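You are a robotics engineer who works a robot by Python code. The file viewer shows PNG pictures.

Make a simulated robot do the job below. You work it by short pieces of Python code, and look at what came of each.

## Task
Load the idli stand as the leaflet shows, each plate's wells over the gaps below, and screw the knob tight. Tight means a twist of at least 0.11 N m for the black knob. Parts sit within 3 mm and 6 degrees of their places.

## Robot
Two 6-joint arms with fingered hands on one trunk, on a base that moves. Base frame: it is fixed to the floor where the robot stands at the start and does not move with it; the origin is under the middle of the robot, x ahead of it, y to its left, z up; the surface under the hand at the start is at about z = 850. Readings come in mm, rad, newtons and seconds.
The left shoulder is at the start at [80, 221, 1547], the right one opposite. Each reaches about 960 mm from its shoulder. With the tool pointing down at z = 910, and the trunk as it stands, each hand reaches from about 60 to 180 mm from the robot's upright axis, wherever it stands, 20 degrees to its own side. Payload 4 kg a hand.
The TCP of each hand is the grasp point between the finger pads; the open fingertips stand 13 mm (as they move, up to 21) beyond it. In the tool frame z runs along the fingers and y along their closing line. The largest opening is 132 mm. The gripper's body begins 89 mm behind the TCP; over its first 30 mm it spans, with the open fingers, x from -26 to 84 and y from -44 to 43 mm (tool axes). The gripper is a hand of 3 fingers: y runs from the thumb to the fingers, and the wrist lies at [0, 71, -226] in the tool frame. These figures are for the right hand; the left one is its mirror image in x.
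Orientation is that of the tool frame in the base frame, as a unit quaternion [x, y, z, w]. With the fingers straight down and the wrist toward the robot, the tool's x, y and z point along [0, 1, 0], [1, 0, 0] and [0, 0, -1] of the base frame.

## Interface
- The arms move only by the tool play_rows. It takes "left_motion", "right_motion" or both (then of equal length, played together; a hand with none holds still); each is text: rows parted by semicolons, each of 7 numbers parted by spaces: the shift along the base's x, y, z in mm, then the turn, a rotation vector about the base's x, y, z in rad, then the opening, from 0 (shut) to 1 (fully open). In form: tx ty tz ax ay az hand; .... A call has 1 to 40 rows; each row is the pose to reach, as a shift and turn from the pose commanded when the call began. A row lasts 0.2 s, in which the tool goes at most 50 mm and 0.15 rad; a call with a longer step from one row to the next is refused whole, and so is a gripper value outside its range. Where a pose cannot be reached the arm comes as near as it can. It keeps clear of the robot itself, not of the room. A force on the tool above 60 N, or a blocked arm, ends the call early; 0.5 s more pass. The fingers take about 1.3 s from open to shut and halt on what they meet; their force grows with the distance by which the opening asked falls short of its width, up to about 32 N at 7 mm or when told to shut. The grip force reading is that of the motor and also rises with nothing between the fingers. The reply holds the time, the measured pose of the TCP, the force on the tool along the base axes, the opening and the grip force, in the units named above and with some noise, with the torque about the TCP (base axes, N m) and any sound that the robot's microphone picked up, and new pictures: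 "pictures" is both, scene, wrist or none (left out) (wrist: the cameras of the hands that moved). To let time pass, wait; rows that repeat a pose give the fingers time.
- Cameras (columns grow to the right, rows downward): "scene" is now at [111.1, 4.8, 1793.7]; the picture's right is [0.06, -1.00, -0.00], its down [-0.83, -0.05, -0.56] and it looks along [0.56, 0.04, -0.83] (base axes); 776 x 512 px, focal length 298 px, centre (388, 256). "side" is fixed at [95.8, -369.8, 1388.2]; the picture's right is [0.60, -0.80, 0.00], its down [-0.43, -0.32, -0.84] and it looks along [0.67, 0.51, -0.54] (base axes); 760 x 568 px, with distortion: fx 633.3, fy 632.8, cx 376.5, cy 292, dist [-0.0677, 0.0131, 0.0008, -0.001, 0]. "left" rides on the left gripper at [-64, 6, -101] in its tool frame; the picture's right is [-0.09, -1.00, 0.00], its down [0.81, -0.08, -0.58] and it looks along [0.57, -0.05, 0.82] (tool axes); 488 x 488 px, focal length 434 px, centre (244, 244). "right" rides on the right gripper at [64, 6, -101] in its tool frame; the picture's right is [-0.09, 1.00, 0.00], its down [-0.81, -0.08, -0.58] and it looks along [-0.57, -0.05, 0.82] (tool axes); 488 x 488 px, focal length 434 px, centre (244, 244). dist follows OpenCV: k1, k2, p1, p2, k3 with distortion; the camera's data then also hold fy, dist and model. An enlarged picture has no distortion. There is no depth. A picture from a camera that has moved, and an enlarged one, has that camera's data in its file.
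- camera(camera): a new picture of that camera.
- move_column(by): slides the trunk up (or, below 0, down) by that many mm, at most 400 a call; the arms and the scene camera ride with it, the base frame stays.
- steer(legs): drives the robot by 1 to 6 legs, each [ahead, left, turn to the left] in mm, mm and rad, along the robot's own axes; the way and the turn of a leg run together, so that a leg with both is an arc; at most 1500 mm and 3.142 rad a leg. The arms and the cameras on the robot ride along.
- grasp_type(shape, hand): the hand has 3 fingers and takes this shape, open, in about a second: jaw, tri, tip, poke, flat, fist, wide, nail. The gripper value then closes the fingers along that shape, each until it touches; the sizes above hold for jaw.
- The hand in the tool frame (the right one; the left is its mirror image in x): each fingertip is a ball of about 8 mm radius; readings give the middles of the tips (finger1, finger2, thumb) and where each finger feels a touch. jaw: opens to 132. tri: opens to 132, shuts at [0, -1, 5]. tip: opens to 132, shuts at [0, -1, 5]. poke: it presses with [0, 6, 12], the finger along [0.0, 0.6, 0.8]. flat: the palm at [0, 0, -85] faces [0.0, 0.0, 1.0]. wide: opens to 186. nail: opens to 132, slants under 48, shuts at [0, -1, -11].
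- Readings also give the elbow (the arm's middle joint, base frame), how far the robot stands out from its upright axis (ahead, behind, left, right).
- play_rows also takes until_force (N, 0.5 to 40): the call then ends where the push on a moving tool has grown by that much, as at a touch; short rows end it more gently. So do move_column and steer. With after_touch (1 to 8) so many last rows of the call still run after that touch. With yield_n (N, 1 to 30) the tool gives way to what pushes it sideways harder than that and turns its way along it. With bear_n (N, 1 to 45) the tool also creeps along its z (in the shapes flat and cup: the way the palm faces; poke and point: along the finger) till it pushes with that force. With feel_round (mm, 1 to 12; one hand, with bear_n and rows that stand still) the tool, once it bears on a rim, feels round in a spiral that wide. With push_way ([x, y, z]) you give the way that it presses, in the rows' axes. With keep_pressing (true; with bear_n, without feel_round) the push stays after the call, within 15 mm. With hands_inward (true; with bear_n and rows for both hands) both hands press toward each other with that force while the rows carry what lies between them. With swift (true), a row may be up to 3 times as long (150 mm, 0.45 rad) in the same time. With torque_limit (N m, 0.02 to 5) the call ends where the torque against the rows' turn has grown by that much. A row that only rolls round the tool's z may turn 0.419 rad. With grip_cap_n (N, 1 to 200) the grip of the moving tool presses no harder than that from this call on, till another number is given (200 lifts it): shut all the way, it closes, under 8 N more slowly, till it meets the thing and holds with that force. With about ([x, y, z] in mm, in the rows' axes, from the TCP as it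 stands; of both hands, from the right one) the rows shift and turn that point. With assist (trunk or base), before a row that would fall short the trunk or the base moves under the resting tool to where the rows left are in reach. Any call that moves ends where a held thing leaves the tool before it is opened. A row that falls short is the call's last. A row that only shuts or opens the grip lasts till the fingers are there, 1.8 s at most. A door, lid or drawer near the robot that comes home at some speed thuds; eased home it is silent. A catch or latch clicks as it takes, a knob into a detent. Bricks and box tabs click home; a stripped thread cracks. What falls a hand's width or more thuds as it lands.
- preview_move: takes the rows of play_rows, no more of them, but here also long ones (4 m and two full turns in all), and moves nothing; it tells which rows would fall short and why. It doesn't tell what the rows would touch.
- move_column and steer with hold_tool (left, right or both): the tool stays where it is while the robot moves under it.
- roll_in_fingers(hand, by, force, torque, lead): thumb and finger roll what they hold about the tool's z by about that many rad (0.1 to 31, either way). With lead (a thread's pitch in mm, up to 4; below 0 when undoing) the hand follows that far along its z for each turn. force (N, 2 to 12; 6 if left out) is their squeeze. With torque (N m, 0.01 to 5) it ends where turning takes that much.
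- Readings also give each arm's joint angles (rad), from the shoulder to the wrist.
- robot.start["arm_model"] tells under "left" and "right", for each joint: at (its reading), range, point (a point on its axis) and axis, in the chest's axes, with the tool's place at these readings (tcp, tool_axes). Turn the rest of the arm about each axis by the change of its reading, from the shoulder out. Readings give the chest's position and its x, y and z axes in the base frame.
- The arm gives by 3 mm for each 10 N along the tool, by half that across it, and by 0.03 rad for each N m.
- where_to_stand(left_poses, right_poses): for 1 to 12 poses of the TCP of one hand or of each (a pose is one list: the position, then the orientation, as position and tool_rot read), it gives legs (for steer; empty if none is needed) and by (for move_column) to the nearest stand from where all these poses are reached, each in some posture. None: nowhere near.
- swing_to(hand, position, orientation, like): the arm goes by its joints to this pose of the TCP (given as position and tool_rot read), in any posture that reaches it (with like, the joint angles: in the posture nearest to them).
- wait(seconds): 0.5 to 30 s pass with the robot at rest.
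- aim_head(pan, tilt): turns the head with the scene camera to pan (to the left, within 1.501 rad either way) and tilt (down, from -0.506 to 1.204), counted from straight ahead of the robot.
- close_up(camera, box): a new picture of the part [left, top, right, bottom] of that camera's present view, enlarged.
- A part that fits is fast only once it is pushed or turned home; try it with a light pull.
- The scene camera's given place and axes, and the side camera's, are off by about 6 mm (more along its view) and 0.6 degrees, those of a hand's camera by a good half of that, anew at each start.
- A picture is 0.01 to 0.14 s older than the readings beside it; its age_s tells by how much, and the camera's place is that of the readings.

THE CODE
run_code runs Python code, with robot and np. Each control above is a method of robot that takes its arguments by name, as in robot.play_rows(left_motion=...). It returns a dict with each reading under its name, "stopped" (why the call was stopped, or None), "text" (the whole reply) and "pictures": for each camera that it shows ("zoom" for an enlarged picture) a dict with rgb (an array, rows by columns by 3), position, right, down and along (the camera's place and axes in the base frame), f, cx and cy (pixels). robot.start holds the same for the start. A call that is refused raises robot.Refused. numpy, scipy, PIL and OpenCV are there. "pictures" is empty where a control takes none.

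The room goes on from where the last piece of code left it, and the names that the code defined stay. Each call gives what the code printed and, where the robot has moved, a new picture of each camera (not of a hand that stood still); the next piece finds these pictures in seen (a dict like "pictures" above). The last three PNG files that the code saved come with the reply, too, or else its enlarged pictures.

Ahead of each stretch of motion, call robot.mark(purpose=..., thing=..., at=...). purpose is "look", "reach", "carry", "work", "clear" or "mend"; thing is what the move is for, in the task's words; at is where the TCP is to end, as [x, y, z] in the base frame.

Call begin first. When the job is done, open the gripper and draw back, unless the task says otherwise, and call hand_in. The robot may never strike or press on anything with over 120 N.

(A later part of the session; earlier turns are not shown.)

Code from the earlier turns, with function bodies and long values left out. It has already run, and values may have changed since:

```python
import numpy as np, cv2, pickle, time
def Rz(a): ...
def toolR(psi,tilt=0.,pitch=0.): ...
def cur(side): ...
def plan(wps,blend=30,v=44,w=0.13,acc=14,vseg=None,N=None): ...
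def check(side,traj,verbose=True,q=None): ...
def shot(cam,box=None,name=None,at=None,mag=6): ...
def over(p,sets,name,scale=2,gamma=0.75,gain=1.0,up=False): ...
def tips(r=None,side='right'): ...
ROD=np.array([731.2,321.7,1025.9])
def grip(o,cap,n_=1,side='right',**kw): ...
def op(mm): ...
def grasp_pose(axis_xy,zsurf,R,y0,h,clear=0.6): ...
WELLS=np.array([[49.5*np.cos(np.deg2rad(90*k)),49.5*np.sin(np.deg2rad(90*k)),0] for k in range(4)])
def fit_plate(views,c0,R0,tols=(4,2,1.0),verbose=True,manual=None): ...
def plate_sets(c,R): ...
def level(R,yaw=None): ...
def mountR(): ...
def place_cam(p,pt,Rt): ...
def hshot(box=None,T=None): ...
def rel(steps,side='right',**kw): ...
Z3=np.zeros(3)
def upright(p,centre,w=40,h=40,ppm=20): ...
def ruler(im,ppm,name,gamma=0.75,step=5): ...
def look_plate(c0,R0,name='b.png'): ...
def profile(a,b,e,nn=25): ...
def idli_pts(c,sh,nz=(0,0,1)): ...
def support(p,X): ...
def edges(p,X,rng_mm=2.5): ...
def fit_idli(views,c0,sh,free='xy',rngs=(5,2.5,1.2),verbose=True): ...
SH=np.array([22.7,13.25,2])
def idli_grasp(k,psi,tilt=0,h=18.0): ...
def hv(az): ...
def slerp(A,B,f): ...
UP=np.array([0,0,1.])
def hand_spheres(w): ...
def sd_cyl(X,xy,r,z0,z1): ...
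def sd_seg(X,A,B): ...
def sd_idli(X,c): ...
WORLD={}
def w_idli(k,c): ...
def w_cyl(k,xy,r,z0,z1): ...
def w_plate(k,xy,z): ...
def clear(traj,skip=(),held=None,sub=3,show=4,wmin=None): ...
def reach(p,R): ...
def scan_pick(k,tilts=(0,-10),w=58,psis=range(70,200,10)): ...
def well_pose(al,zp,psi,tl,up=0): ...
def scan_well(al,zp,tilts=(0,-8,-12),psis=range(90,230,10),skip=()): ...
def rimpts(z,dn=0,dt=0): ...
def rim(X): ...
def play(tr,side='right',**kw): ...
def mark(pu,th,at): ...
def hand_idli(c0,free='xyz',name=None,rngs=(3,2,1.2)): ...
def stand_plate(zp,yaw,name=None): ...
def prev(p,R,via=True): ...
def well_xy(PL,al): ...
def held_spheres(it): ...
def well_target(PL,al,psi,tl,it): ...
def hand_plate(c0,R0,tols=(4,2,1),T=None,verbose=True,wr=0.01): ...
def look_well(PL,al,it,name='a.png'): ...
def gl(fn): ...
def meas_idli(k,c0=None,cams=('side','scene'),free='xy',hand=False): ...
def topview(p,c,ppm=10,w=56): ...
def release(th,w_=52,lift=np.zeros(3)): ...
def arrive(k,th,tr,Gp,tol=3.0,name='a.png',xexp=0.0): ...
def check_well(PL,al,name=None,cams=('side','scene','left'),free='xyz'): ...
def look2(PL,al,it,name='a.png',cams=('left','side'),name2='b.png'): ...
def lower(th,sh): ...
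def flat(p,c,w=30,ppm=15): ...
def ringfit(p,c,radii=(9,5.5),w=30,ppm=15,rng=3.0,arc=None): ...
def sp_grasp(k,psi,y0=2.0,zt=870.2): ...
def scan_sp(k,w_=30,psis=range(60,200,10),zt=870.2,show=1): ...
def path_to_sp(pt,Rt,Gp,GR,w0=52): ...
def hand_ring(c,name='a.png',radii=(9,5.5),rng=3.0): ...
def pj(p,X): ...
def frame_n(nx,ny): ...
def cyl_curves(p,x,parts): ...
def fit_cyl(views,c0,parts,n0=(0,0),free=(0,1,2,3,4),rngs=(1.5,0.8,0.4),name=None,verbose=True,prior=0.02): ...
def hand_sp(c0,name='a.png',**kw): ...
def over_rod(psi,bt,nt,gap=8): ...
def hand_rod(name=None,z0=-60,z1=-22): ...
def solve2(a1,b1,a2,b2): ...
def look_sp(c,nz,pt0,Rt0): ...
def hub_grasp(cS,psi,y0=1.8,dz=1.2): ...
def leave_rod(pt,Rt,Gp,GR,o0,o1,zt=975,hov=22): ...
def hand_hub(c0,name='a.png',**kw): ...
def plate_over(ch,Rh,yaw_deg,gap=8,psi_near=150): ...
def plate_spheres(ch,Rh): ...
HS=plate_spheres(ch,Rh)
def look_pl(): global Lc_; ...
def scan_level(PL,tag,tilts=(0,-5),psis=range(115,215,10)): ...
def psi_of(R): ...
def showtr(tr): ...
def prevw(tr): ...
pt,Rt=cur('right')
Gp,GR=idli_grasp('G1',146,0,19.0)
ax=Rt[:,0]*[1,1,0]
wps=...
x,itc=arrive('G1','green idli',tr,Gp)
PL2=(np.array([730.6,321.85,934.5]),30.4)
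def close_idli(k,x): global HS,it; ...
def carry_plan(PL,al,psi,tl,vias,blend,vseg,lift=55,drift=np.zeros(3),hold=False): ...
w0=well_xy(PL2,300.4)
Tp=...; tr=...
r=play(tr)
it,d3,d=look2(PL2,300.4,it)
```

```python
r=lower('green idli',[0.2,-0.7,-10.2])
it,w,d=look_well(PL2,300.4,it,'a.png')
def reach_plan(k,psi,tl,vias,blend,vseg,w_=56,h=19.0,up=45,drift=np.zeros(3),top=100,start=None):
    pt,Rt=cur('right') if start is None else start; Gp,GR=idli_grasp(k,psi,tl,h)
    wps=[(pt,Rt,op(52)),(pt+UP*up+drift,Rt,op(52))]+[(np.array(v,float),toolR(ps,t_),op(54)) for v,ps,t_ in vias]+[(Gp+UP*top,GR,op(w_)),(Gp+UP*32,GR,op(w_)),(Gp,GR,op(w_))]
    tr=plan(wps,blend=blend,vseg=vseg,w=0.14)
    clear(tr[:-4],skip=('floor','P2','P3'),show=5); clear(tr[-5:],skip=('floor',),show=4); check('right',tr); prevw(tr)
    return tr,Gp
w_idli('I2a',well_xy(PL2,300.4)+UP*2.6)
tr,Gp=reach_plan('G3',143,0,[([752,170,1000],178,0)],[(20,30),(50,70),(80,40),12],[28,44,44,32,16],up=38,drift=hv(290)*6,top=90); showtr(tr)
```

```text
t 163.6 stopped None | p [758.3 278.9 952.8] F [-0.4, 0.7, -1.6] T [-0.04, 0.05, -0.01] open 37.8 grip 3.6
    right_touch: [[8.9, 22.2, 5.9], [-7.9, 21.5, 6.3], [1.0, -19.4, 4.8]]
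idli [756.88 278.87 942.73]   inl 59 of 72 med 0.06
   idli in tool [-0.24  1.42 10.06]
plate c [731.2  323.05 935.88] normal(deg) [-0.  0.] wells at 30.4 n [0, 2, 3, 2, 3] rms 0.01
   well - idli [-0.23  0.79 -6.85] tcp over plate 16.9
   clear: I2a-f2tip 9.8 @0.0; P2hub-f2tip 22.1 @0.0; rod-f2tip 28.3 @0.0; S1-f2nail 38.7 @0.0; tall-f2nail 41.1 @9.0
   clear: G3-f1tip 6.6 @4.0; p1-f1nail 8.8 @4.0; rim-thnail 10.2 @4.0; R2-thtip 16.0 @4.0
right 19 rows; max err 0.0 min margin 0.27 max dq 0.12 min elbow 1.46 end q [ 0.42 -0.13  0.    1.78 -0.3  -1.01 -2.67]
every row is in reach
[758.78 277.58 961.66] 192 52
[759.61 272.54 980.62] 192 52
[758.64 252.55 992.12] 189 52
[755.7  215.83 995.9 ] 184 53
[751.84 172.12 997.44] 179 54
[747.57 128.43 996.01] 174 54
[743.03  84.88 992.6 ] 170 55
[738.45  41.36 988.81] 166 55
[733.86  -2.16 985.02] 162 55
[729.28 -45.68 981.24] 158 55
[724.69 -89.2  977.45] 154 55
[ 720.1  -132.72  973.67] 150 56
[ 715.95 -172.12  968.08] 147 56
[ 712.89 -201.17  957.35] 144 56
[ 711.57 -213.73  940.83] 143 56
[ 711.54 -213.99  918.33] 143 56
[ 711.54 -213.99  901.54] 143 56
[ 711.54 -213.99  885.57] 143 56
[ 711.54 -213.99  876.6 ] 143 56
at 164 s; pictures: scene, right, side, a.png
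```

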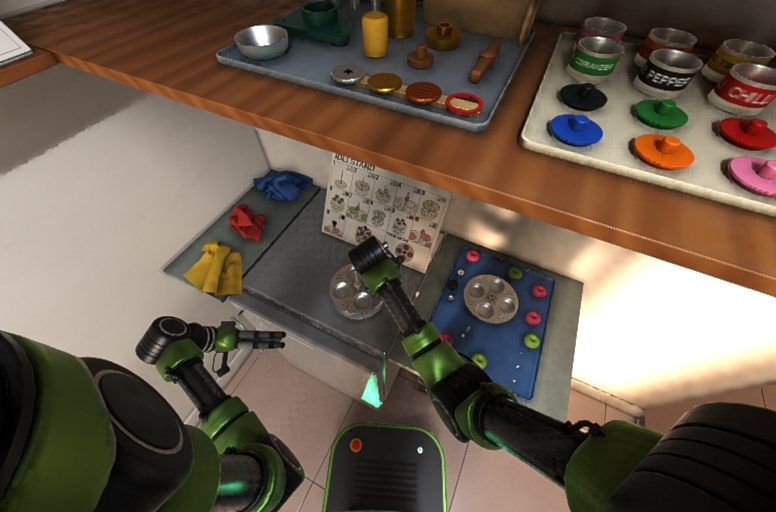

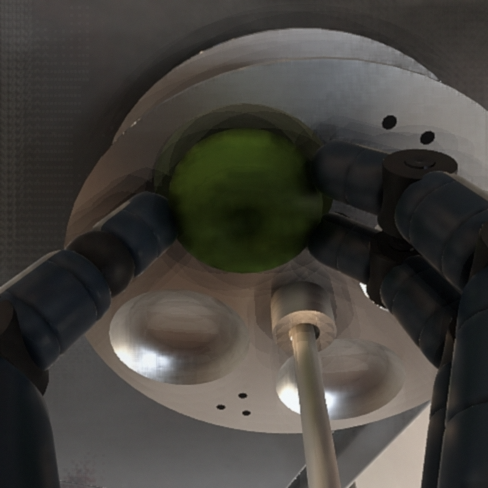

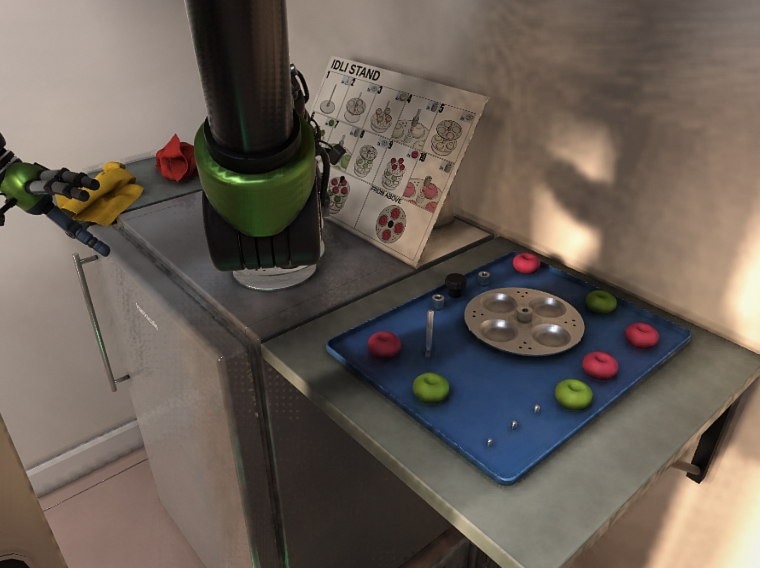

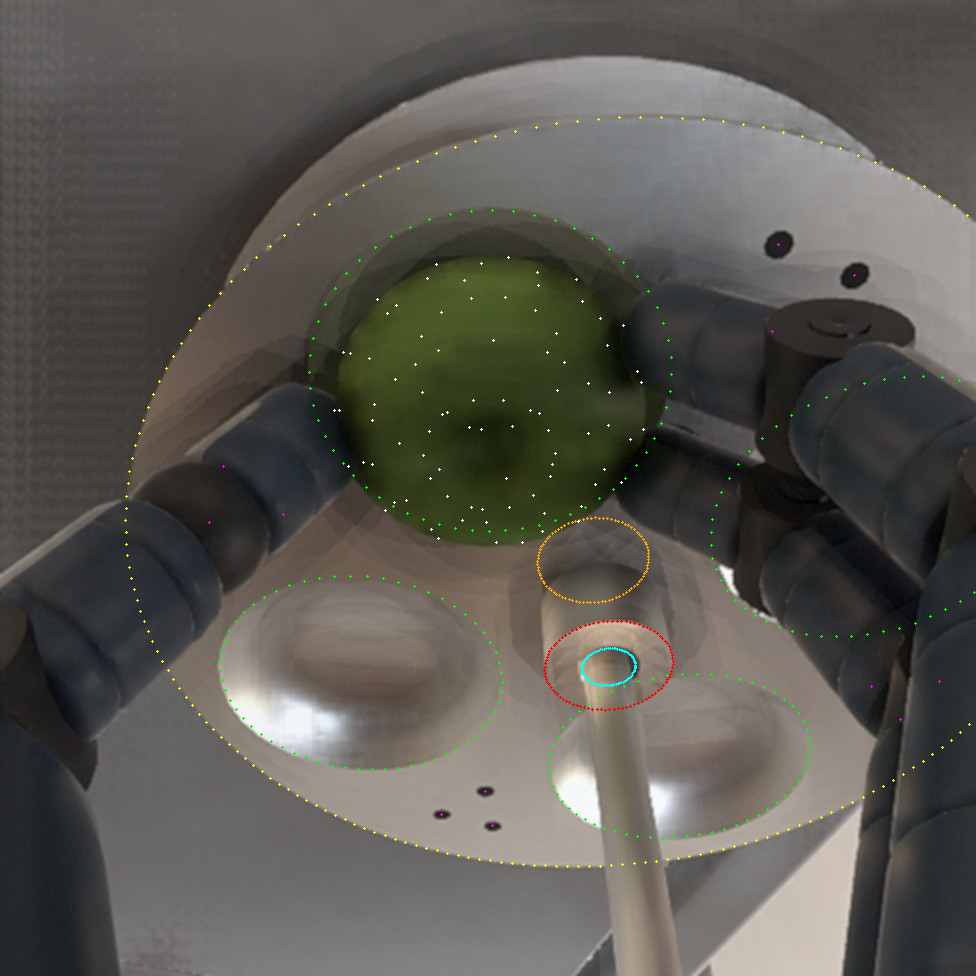

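```python
r=release('green idli',52)
x,itc=arrive('G3','green idli',tr,Gp)
c,R=stand_plate(934.4,30.4)
x_=check_well(PL2,300.4,'b.png',free='tilt')
```

```text
t 164.7 stopped None | p [758.4 278.9 952.9] F [0.5, -0.3, -0.3] T [0.02, 0.05, -0.02] open 51.1 grip 0.0
    left_mean force: [0.07, 0.18, -0.09]
    right_mean force: [0.04, 0.29, -0.23]
right 19 rows; max err 0.0 min margin 0.27 max dq 0.12 min elbow 1.46 end q [ 0.42 -0.13  0.    1.78 -0.3  -1.01 -2.67]
t 169.8 stopped None | p [ 710.8 -214.   874.2] F [-0.2, 0.5, 0.5] T [-0.02, -0.02, 0.03] open 55.4 grip 0.1
   off [-0.74 -0.01 -2.4 ] [-1.79 -0.89 -2.2 ]
idli [ 710.94 -211.66  865.95]   inl 72 of 72 med 0.11
   idli in tool [-1.96  1.32  8.24]
plate c [731.1  321.8  934.56] normal(deg) [ 1.4  -1.95] wells at 30.4 n [12, 1] rms 0.05
  well 300: off [ 0.93 -1.29  0.7 ] tilt [ 1.05 -2.37]
at 170 s; pictures: scene, right, side, a.png, b.png
```

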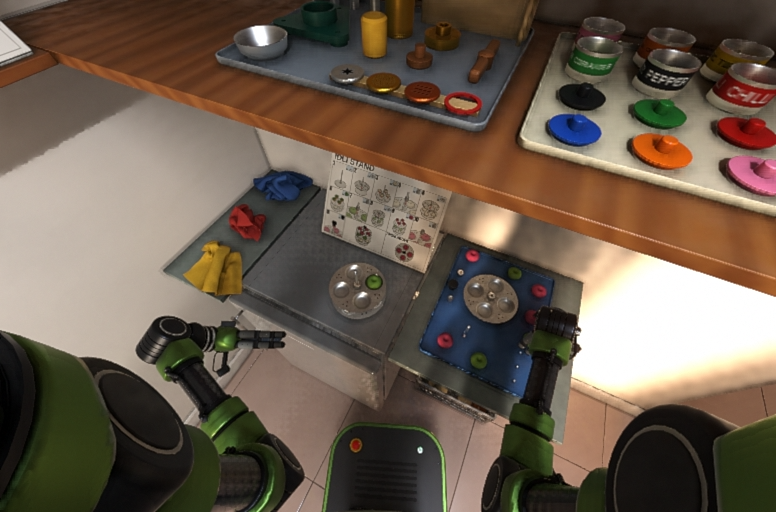

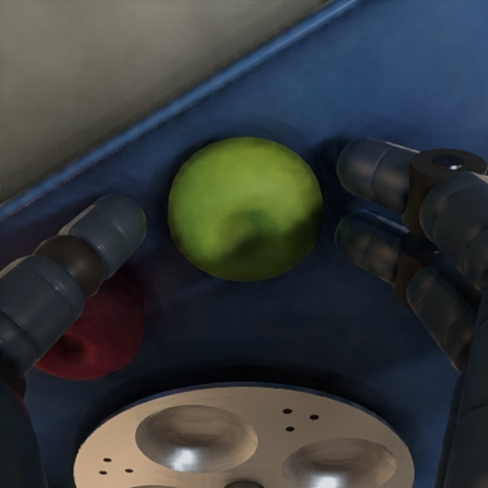

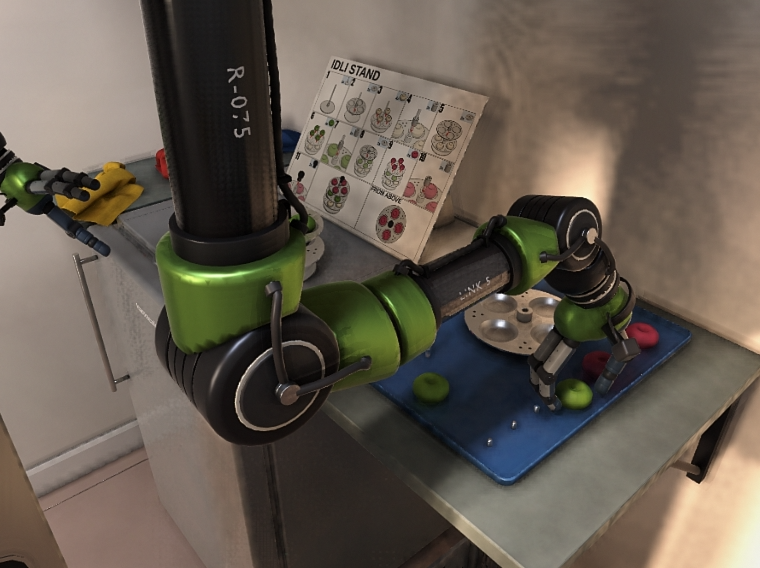

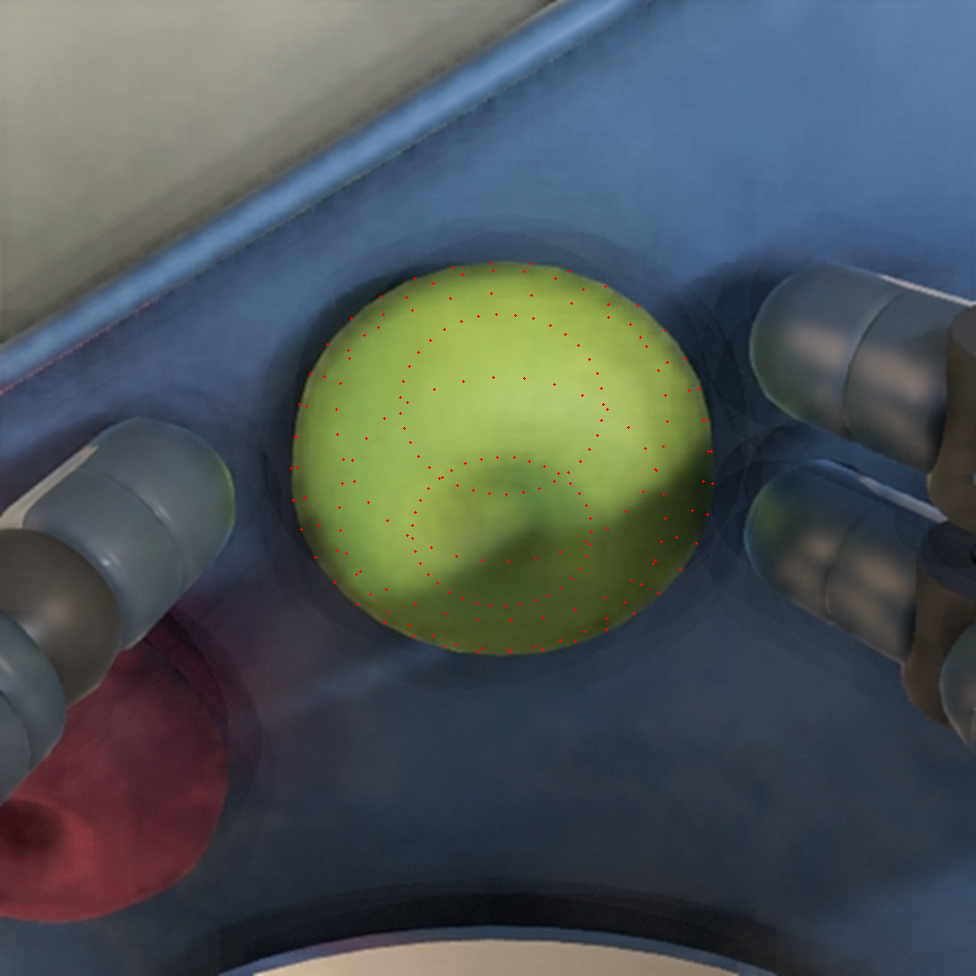

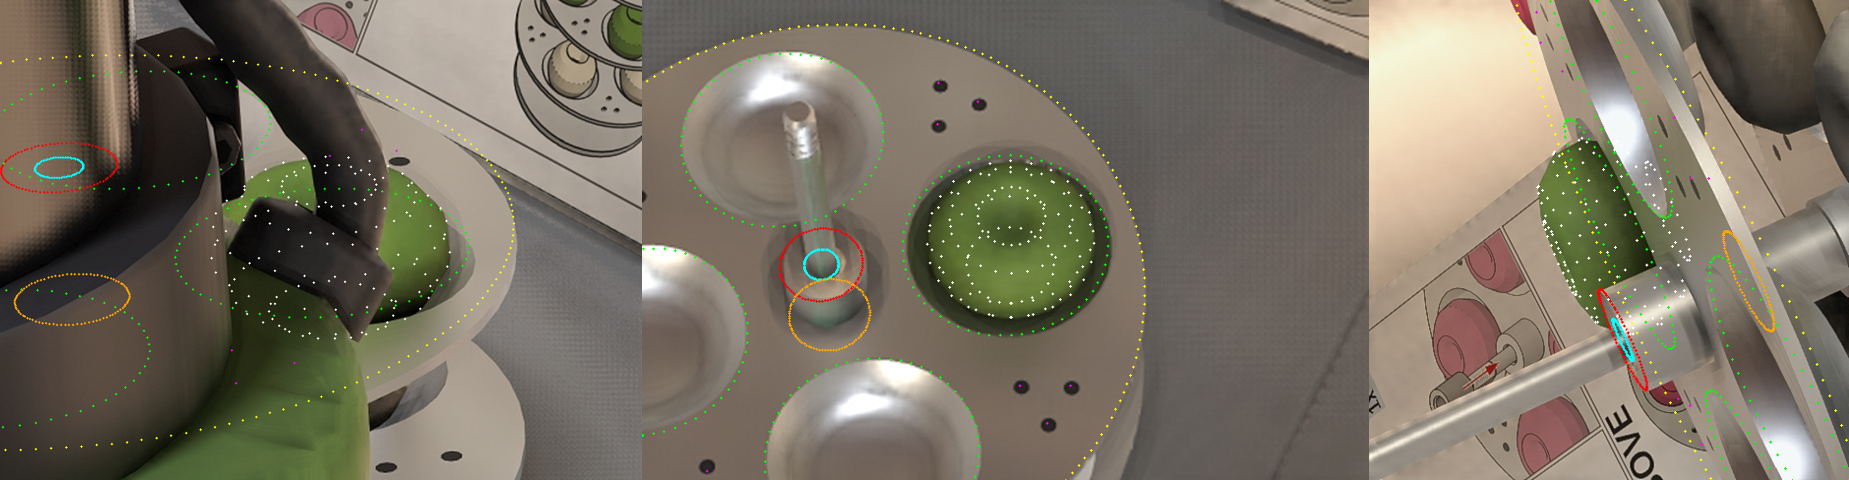

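```python
CR=(c,R)
r=close_idli('G3',x)
def look3(CR,al,it,name='a.png',name2='b.png',left=True):
    c0,R0=CR; pt,Rt=cur('right'); x=hand_idli(pt+Rt@it,'xyz',rngs=(2,1.2)); it=Rt.T@(x[:3]-pt)
    y0=np.rad2deg(np.arctan2(R0[1,0],R0[0,0])); k=int(np.round((al-y0)/90))%4
    ch,Rh=hand_plate(c0,R0,wr=1.0,tols=(4,2,1)); w=ch+Rh@WELLS[k]; d=w-x[:3]; print('   hand: well - idli',d,'tcp over well rim %.1f'%(pt[2]-w[2]))
    over(hshot(),plate_sets(ch,Rh)+[idli_pts(x[:3],SH)[::5]],name,1.6)
    wc=c0+R0@WELLS[k]; print('   by reading',wc-x[:3])
    if left:
        vs=[shot('left',at=x[:3],mag=4.5),shot('side',at=x[:3],mag=8)]
        x3=fit_idli(vs+[shot('right')],x[:3],SH,'xyz',verbose=False); print('   3 cams',wc-x3[:3])
        over(vs[0],plate_sets(c0,R0)+[idli_pts(x3[:3],SH)[::3]],name2,1.4,up=True)
    return it,d
w0=well_xy(PL2,120.4)
PLx=(PL2[0]+UP*2.5,30.4)
tr,Tp=carry_plan(PLx,120.4,190,0,[((655,150,1005),165),(np.r_[ROD[:2],1008]+hv(178)*118,180),(np.r_[w0[:2],1000]+hv(140)*22,190)],[(30,70),70,(60,35),(25,15),8],[32,44,44,32,22,14],lift=62,hold=r['right_grip_force']<2.5); showtr(tr); prevw(tr)
```

```text
idli [ 710.73 -211.83  866.48]   inl 71 of 72 med 0.05
   idli in tool [-1.7   1.38  7.72]
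t 170.8 stopped None | p [ 709.6 -214.1  875.8] F [0.0, 1.0, 1.2] T [0.02, 0.04, 0.02] open 37.0 grip 4.0
    right_touch: [[9.8, 21.0, 5.4], [-9.1, 21.5, 6.0], [-0.7, -21.1, 5.4]]
idli [ 709.06 -212.66  866.27]   inl 56 of 72 med 0.08
   idli in tool [-0.85  1.31  9.53]
   clear: P2-held 7.4 @20.0; P2hub-held 17.9 @20.0; tall-held 22.7 @4.7; rod-held 24.4 @20.0; S1-held 34.3 @20.0
   clear: rim-held 12.4 @0.0; p1-held 24.3 @0.0; R2-held 31.2 @0.0
right 23 rows; max err 0.0 min margin 0.30 max dq 0.13 min elbow 1.30 end q [-0.81  0.44  0.    1.3  -0.5  -1.26 -2.31]
[ 709.6  -214.1   884.14] 143 0
[ 709.6  -214.1   904.88] 143 0
[ 708.67 -207.89  924.32] 143 0
[ 705.16 -184.47  939.79] 145 0
[ 700.16 -151.18  949.37] 147 0
[ 694.02 -110.23  956.97] 149 0
[687.88 -69.24 964.54] 152 0
[681.73 -28.25 972.1 ] 154 0
[675.58  12.74 979.67] 157 0
[669.44  53.73 987.23] 159 0
[663.23  94.73 994.7 ] 162 0
[ 656.19  135.85 1000.6 ] 164 0
[ 648.05  177.01 1004.42] 167 0
[ 638.84  218.08 1006.16] 171 0
[ 629.11  259.07 1006.86] 174 0
[ 622.61  299.3  1007.24] 178 0
[ 628.17  329.97 1006.46] 181 0
[ 646.29  349.39 1004.48] 184 0
[ 670.81  366.83 1001.82] 188 0
[689.91 374.72 995.94] 190 0
[702.01 368.95 985.01] 190 0
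[706.34 365.65 972.56] 190 0
[706.34 365.65 964.3 ] 190 0
every row is in reach
at 171 s; pictures: scene, right, side, 821_zoom.png, 823_zoom.png
```

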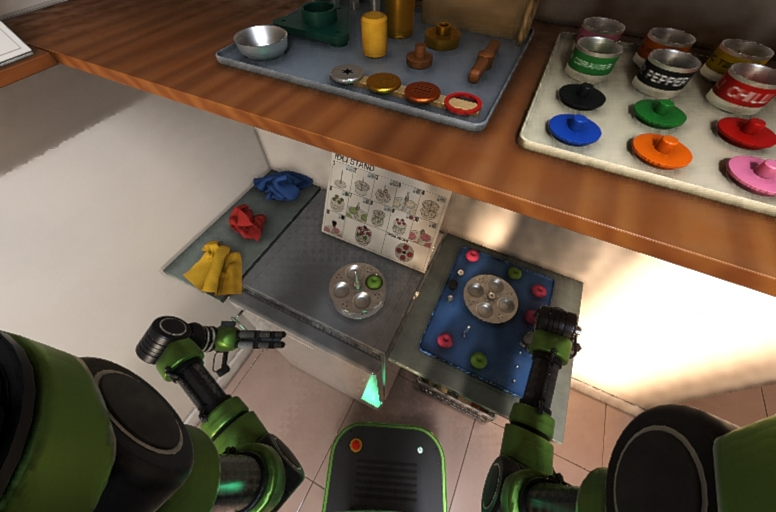

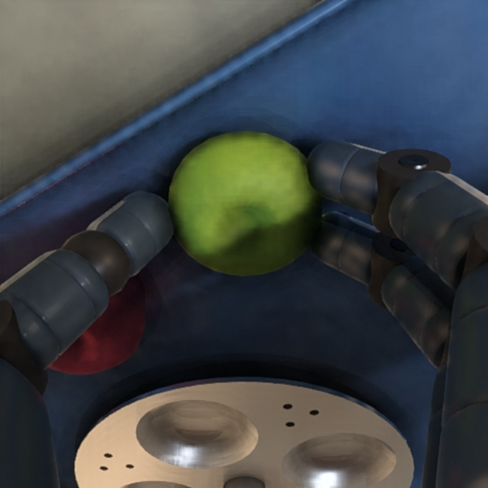

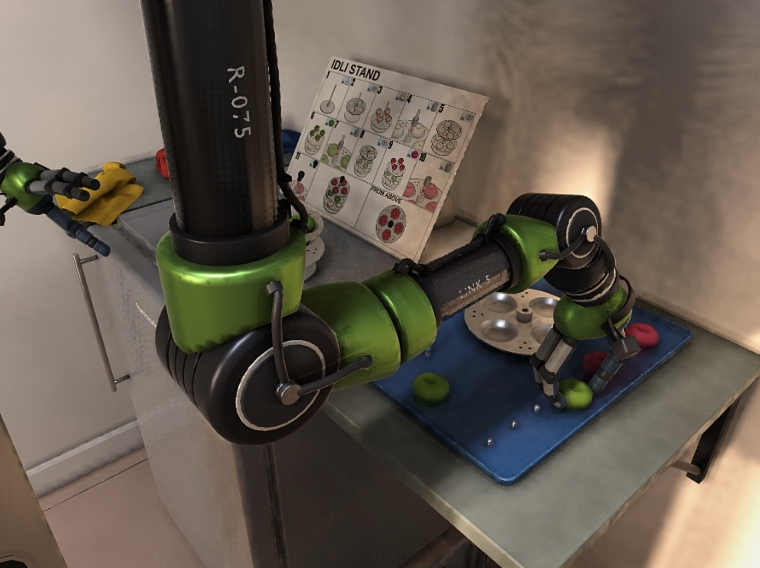

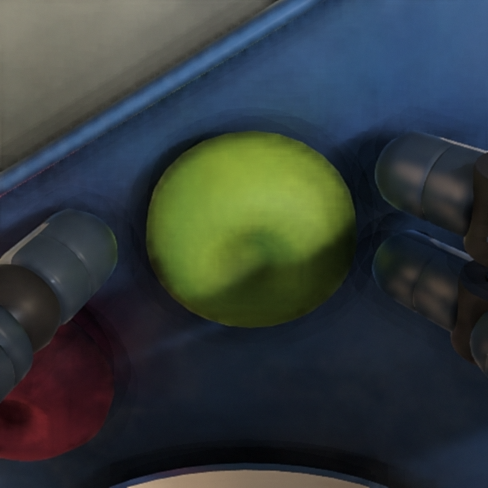

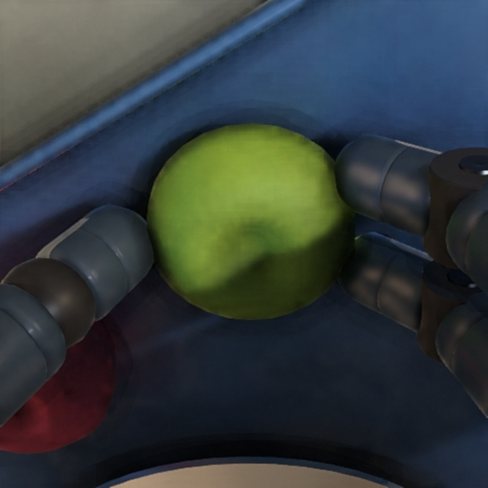

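```python
mark('carry','green idli',Tp)
r=play(tr)
it,d=look3(CR,120.4,it)
```

```text
right 23 rows; max err 0.0 min margin 0.30 max dq 0.13 min elbow 1.30 end q [-0.81  0.44  0.    1.3  -0.5  -1.26 -2.31]
t 175.9 stopped None | p [708.6 368.1 964.5] F [-0.5, 0.3, -0.6] T [0.01, 0.0, 0.01] open 37.8 grip 3.5
    right_touch: [[10.5, 20.5, 6.1], [-8.7, 21.2, 5.3], [-0.3, -21.2, 4.4]]
   off [2.26 2.45 0.2 ] [-0.  -0.  -3.2]
idli [706.62 369.14 953.96]   inl 56 of 72 med 0.09
   idli in tool [-1.36  1.78 10.54]
plate c [731.32 322.32 935.56] normal(deg) [ 1.4  -1.95] wells at 30.4 n [0, 3, 0, 0, 0] rms 0.03
   hand: well - idli [ -0.7   -3.46 -16.3 ] tcp over well rim 26.8
   by reading [ -0.94  -3.99 -17.31]
   3 cams [ -1.63  -2.51 -17.88]
at 176 s; pictures: scene, right, side, a.png, b.png
```

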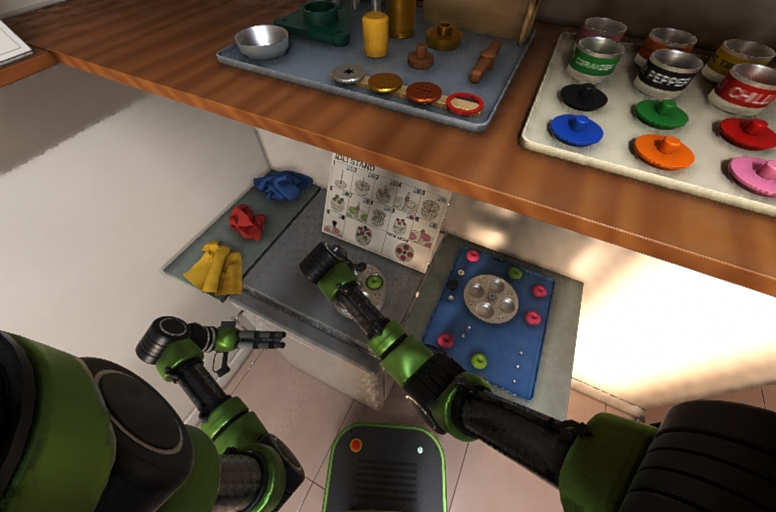

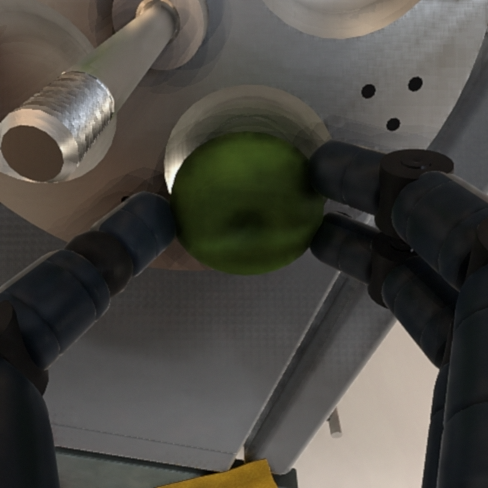

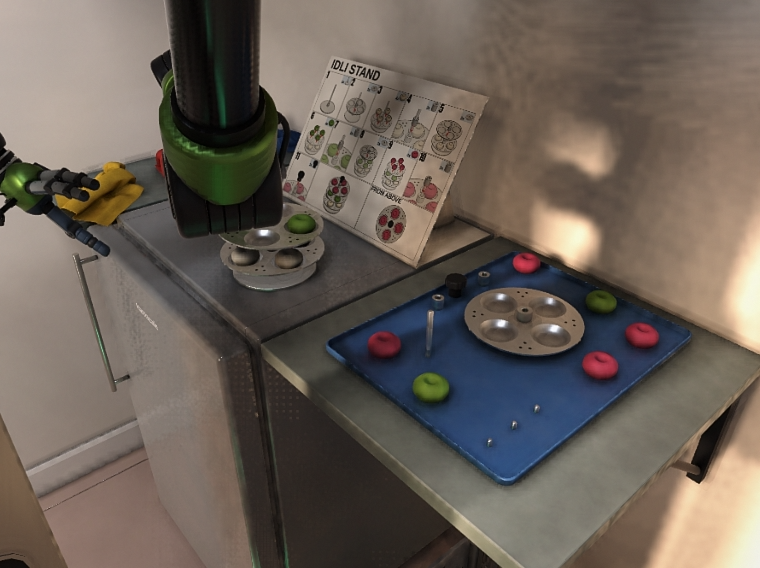

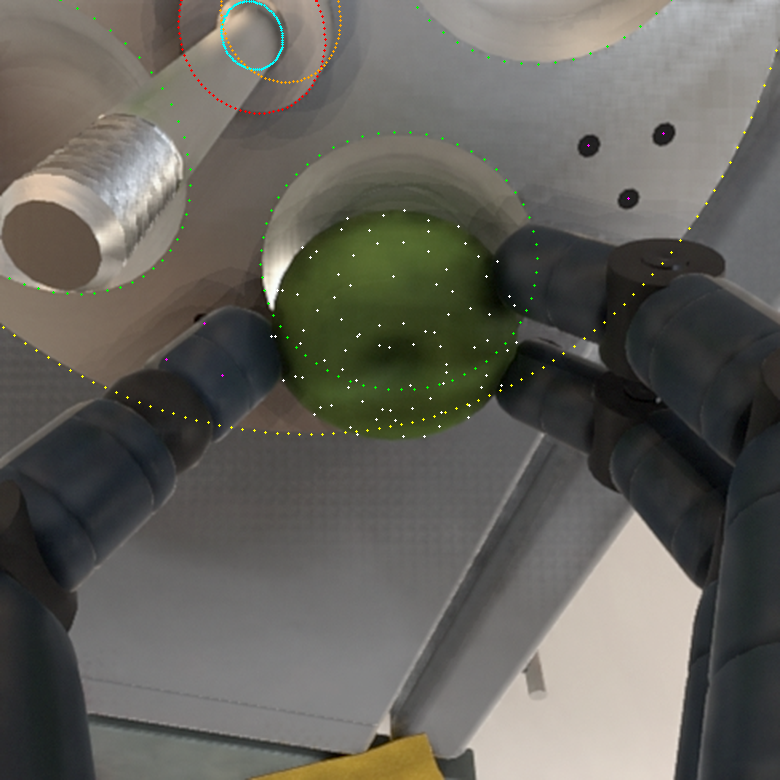

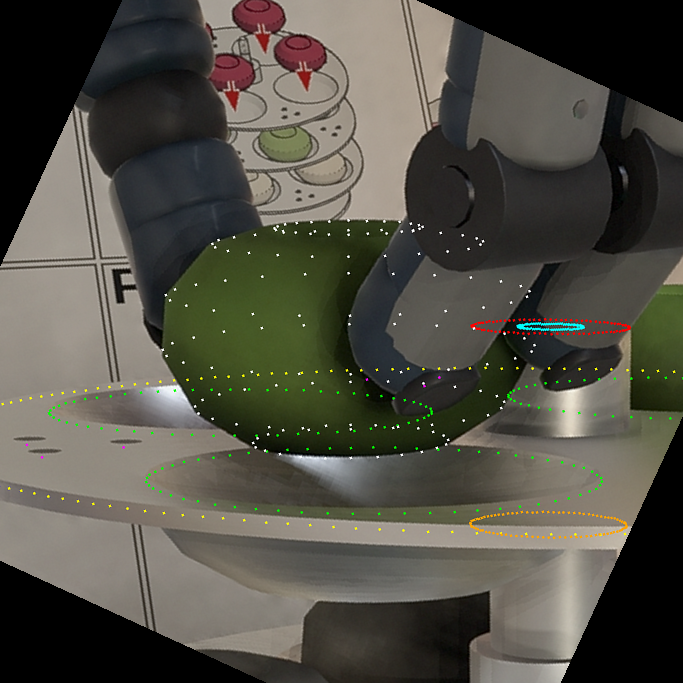

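```python
r=lower('green idli',[-1.0,-2.6,-9.6])
it,d=look3(CR,120.4,it)
w_idli('I2b',well_xy(PL2,120.4)+UP*3.5)
tr,Gp=reach_plan('G2',97,0,[(np.r_[ROD[:2],1003]+hv(172)*125,176,0),((608,170,995),140,0)],[(15,25),(35,45),70,(70,35),12],[26,36,44,44,32,16],up=40,drift=hv(150)*12,top=72); showtr(tr)
```

```text
t 177.3 stopped None | p [706.8 365.1 956.1] F [0.5, -0.1, -1.2] T [0.01, 0.02, -0.01] open 37.8 grip 3.8
    right_touch: [[10.2, 21.2, 4.5], [-8.3, 20.9, 7.1], [-0.1, -21.2, 5.3]]
idli [704.91 365.96 945.94]   inl 46 of 72 med 0.12
   idli in tool [-1.14  1.72 10.17]
plate c [730.41 323.12 935.14] normal(deg) [ 1.4  -1.93] wells at 30.4 n [0, 3, 0, 0, 0] rms 0.06
   hand: well - idli [ 0.09  0.52 -8.71] tcp over well rim 18.9
   by reading [ 0.77 -0.81 -9.28]
   3 cams [ 0.82  0.53 -9.21]
   clear: I2b-thtip 11.7 @0.0; rod-th 31.4 @3.0; P2hub-thtip 32.6 @0.0; I1b-thnail 44.4 @0.0; I1c-f1nail 45.7 @0.0
   clear: G2-f2tip 6.5 @4.0; rim-f1nail 9.4 @4.0; R1-f2 31.6 @4.0; tall-f2 48.0 @4.0
right 21 rows; max err 0.0 min margin 0.04 max dq 0.12 min elbow 1.32 end q [-0.17 -0.25  0.    1.88 -0.69 -1.76 -1.45]
every row is in reach
[704.7  366.31 964.16] 190 52
[699.91 369.06 982.55] 190 52
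[687.94 367.55 994.72] 188 52
[661.13 358.41 998.84] 184 53
[ 631.09  346.58 1001.12] 179 54
[ 614.07  327.79 1001.84] 174 54
[ 607.61  297.47 1001.03] 167 54
[607.69 261.21 999.31] 159 54
[607.83 224.8  997.47] 152 54
[608.23 187.21 994.35] 144 54
[608.95 148.01 989.48] 136 54
[610.05 106.97 982.6 ] 129 55
[611.4   65.41 974.45] 121 55
[612.75  23.85 966.28] 113 55
[614.09 -17.24 957.72] 106 56
[615.11 -48.7  947.11] 100 56
[615.64 -64.99 933.69] 97 56
[615.68 -66.15 916.88] 97 56
[615.68 -66.15 900.42] 97 56
[615.68 -66.15 885.02] 97 56
[615.68 -66.15 876.6 ] 97 56
at 177 s; pictures: scene, right, side, a.png, b.png
```

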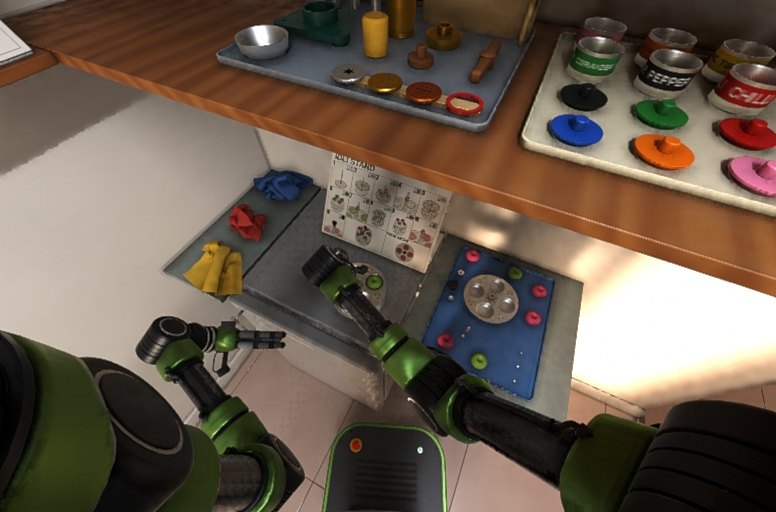

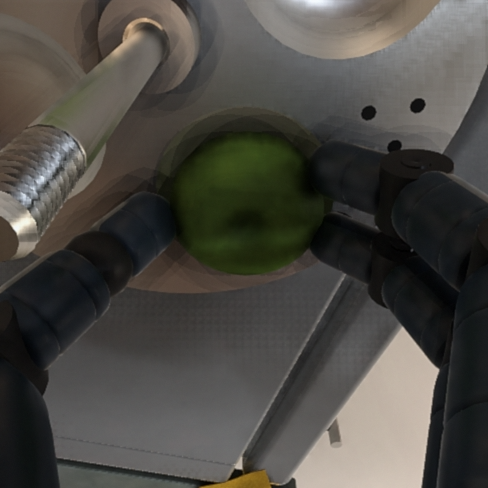

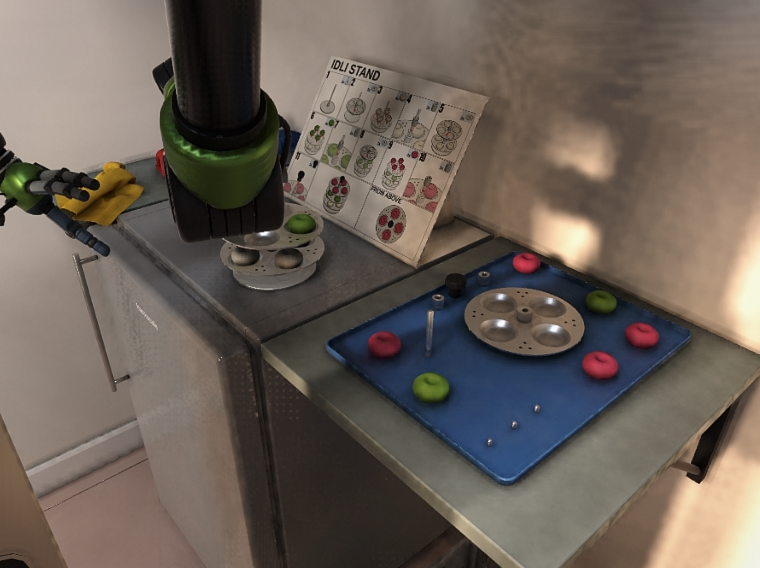

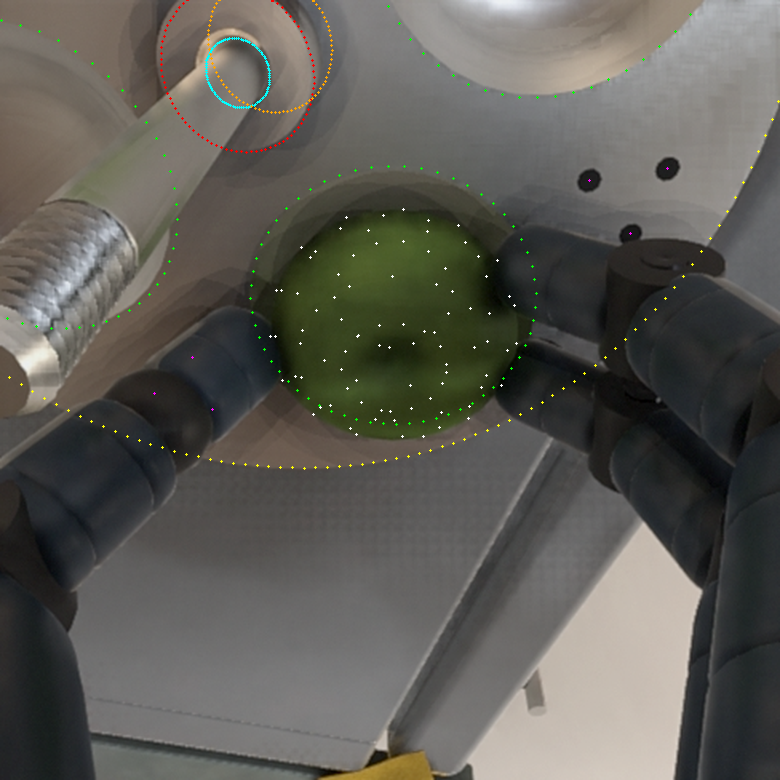

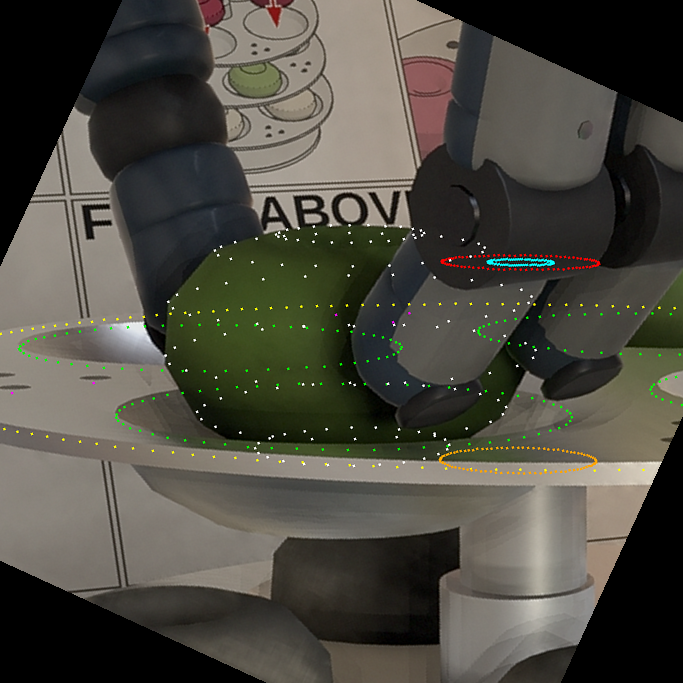

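```python
def release2(th,s_,w_=52):
    pt,Rt=cur('right'); s_=np.array(s_,float); mark('clear',th,pt+s_); return rel([(s_,Z3,0),(s_,Z3,op(w_))])
r=release2('green idli',[0.2,0.2,-1.5])
tr,Gp=reach_plan('G2',97,0,[(np.r_[ROD[:2],1003]+hv(172)*122,176,0),((610,170,995),140,0)],[(15,25),(35,45),70,(70,35),12],[26,36,44,44,32,16],up=41,drift=hv(150)*12,top=72)
x,itc=arrive('G2','green idli',tr,Gp)
CR=stand_plate(934.4,30.4,'b.png')
def check_wells(CR,als,cams=('scene','side'),name=None):
    c0,R0=CR; y0=np.rad2deg(np.arctan2(R0[1,0],R0[0,0])); out=[]
    for al in als:
        k=int(np.round((al-y0)/90))%4; wc=c0+R0@WELLS[k]; cc=wc+R0[:,2]*2.6
        vs=[shot(cm,at=cc,mag={'side':10,'scene':12,'left':4.5}[cm]) for cm in cams]
        x=fit_idli(vs,cc,SH,'tilt' if len(cams)>1 else 'xy',rngs=(3,2,1.2),verbose=False); print('  well %.0f: off'%al,x[:3]-wc-R0[:,2]*2.6,'tilt',x[6:]/30*57.3)
check_wells(CR,(120,300),cams=('scene',))
```

```text
t 178.6 stopped None | p [706.6 366.1 953.6] F [0.3, -0.2, -0.1] T [-0.01, 0.05, 0.0] open 51.5 grip 0.0
   clear: I2b-thtip 10.1 @0.0; rod-th 31.2 @3.0; P2hub-thtip 33.0 @0.0; I1b-thnail 41.8 @0.0; I1c-f1nail 43.3 @0.0
   clear: G2-f2tip 6.5 @4.0; rim-f1nail 9.4 @4.0; R1-f2 31.6 @4.0; tall-f2 48.0 @4.0
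right 21 rows; max err 0.0 min margin 0.04 max dq 0.12 min elbow 1.31 end q [-0.17 -0.25  0.    1.88 -0.69 -1.76 -1.45]
every row is in reach
right 21 rows; max err 0.0 min margin 0.04 max dq 0.12 min elbow 1.31 end q [-0.17 -0.25  0.    1.88 -0.69 -1.76 -1.45]
t 184.0 stopped None | p [616.9 -68.5 877.4] F [0.2, -0.2, -0.5] T [0.01, -0.01, -0.05] open 55.0 grip 0.0
   off [ 1.22 -2.35  0.8 ] [1.87 2.12 1.92]
idli [616.72 -64.66 866.13]   inl 53 of 72 med 0.18
   idli in tool [-0.31  3.81 11.28]
plate c [731.07 321.75 934.33] normal(deg) [-0.  0.] wells at 30.3 n [12, 5] rms 0.09
  well 120: off [ 0.54 -0.   -0.  ] tilt [0. 0.]
  well 300: off [ 0.29 -1.06 -0.  ] tilt [0. 0.]
at 184 s; pictures: scene, right, side, a.png, b.png
```

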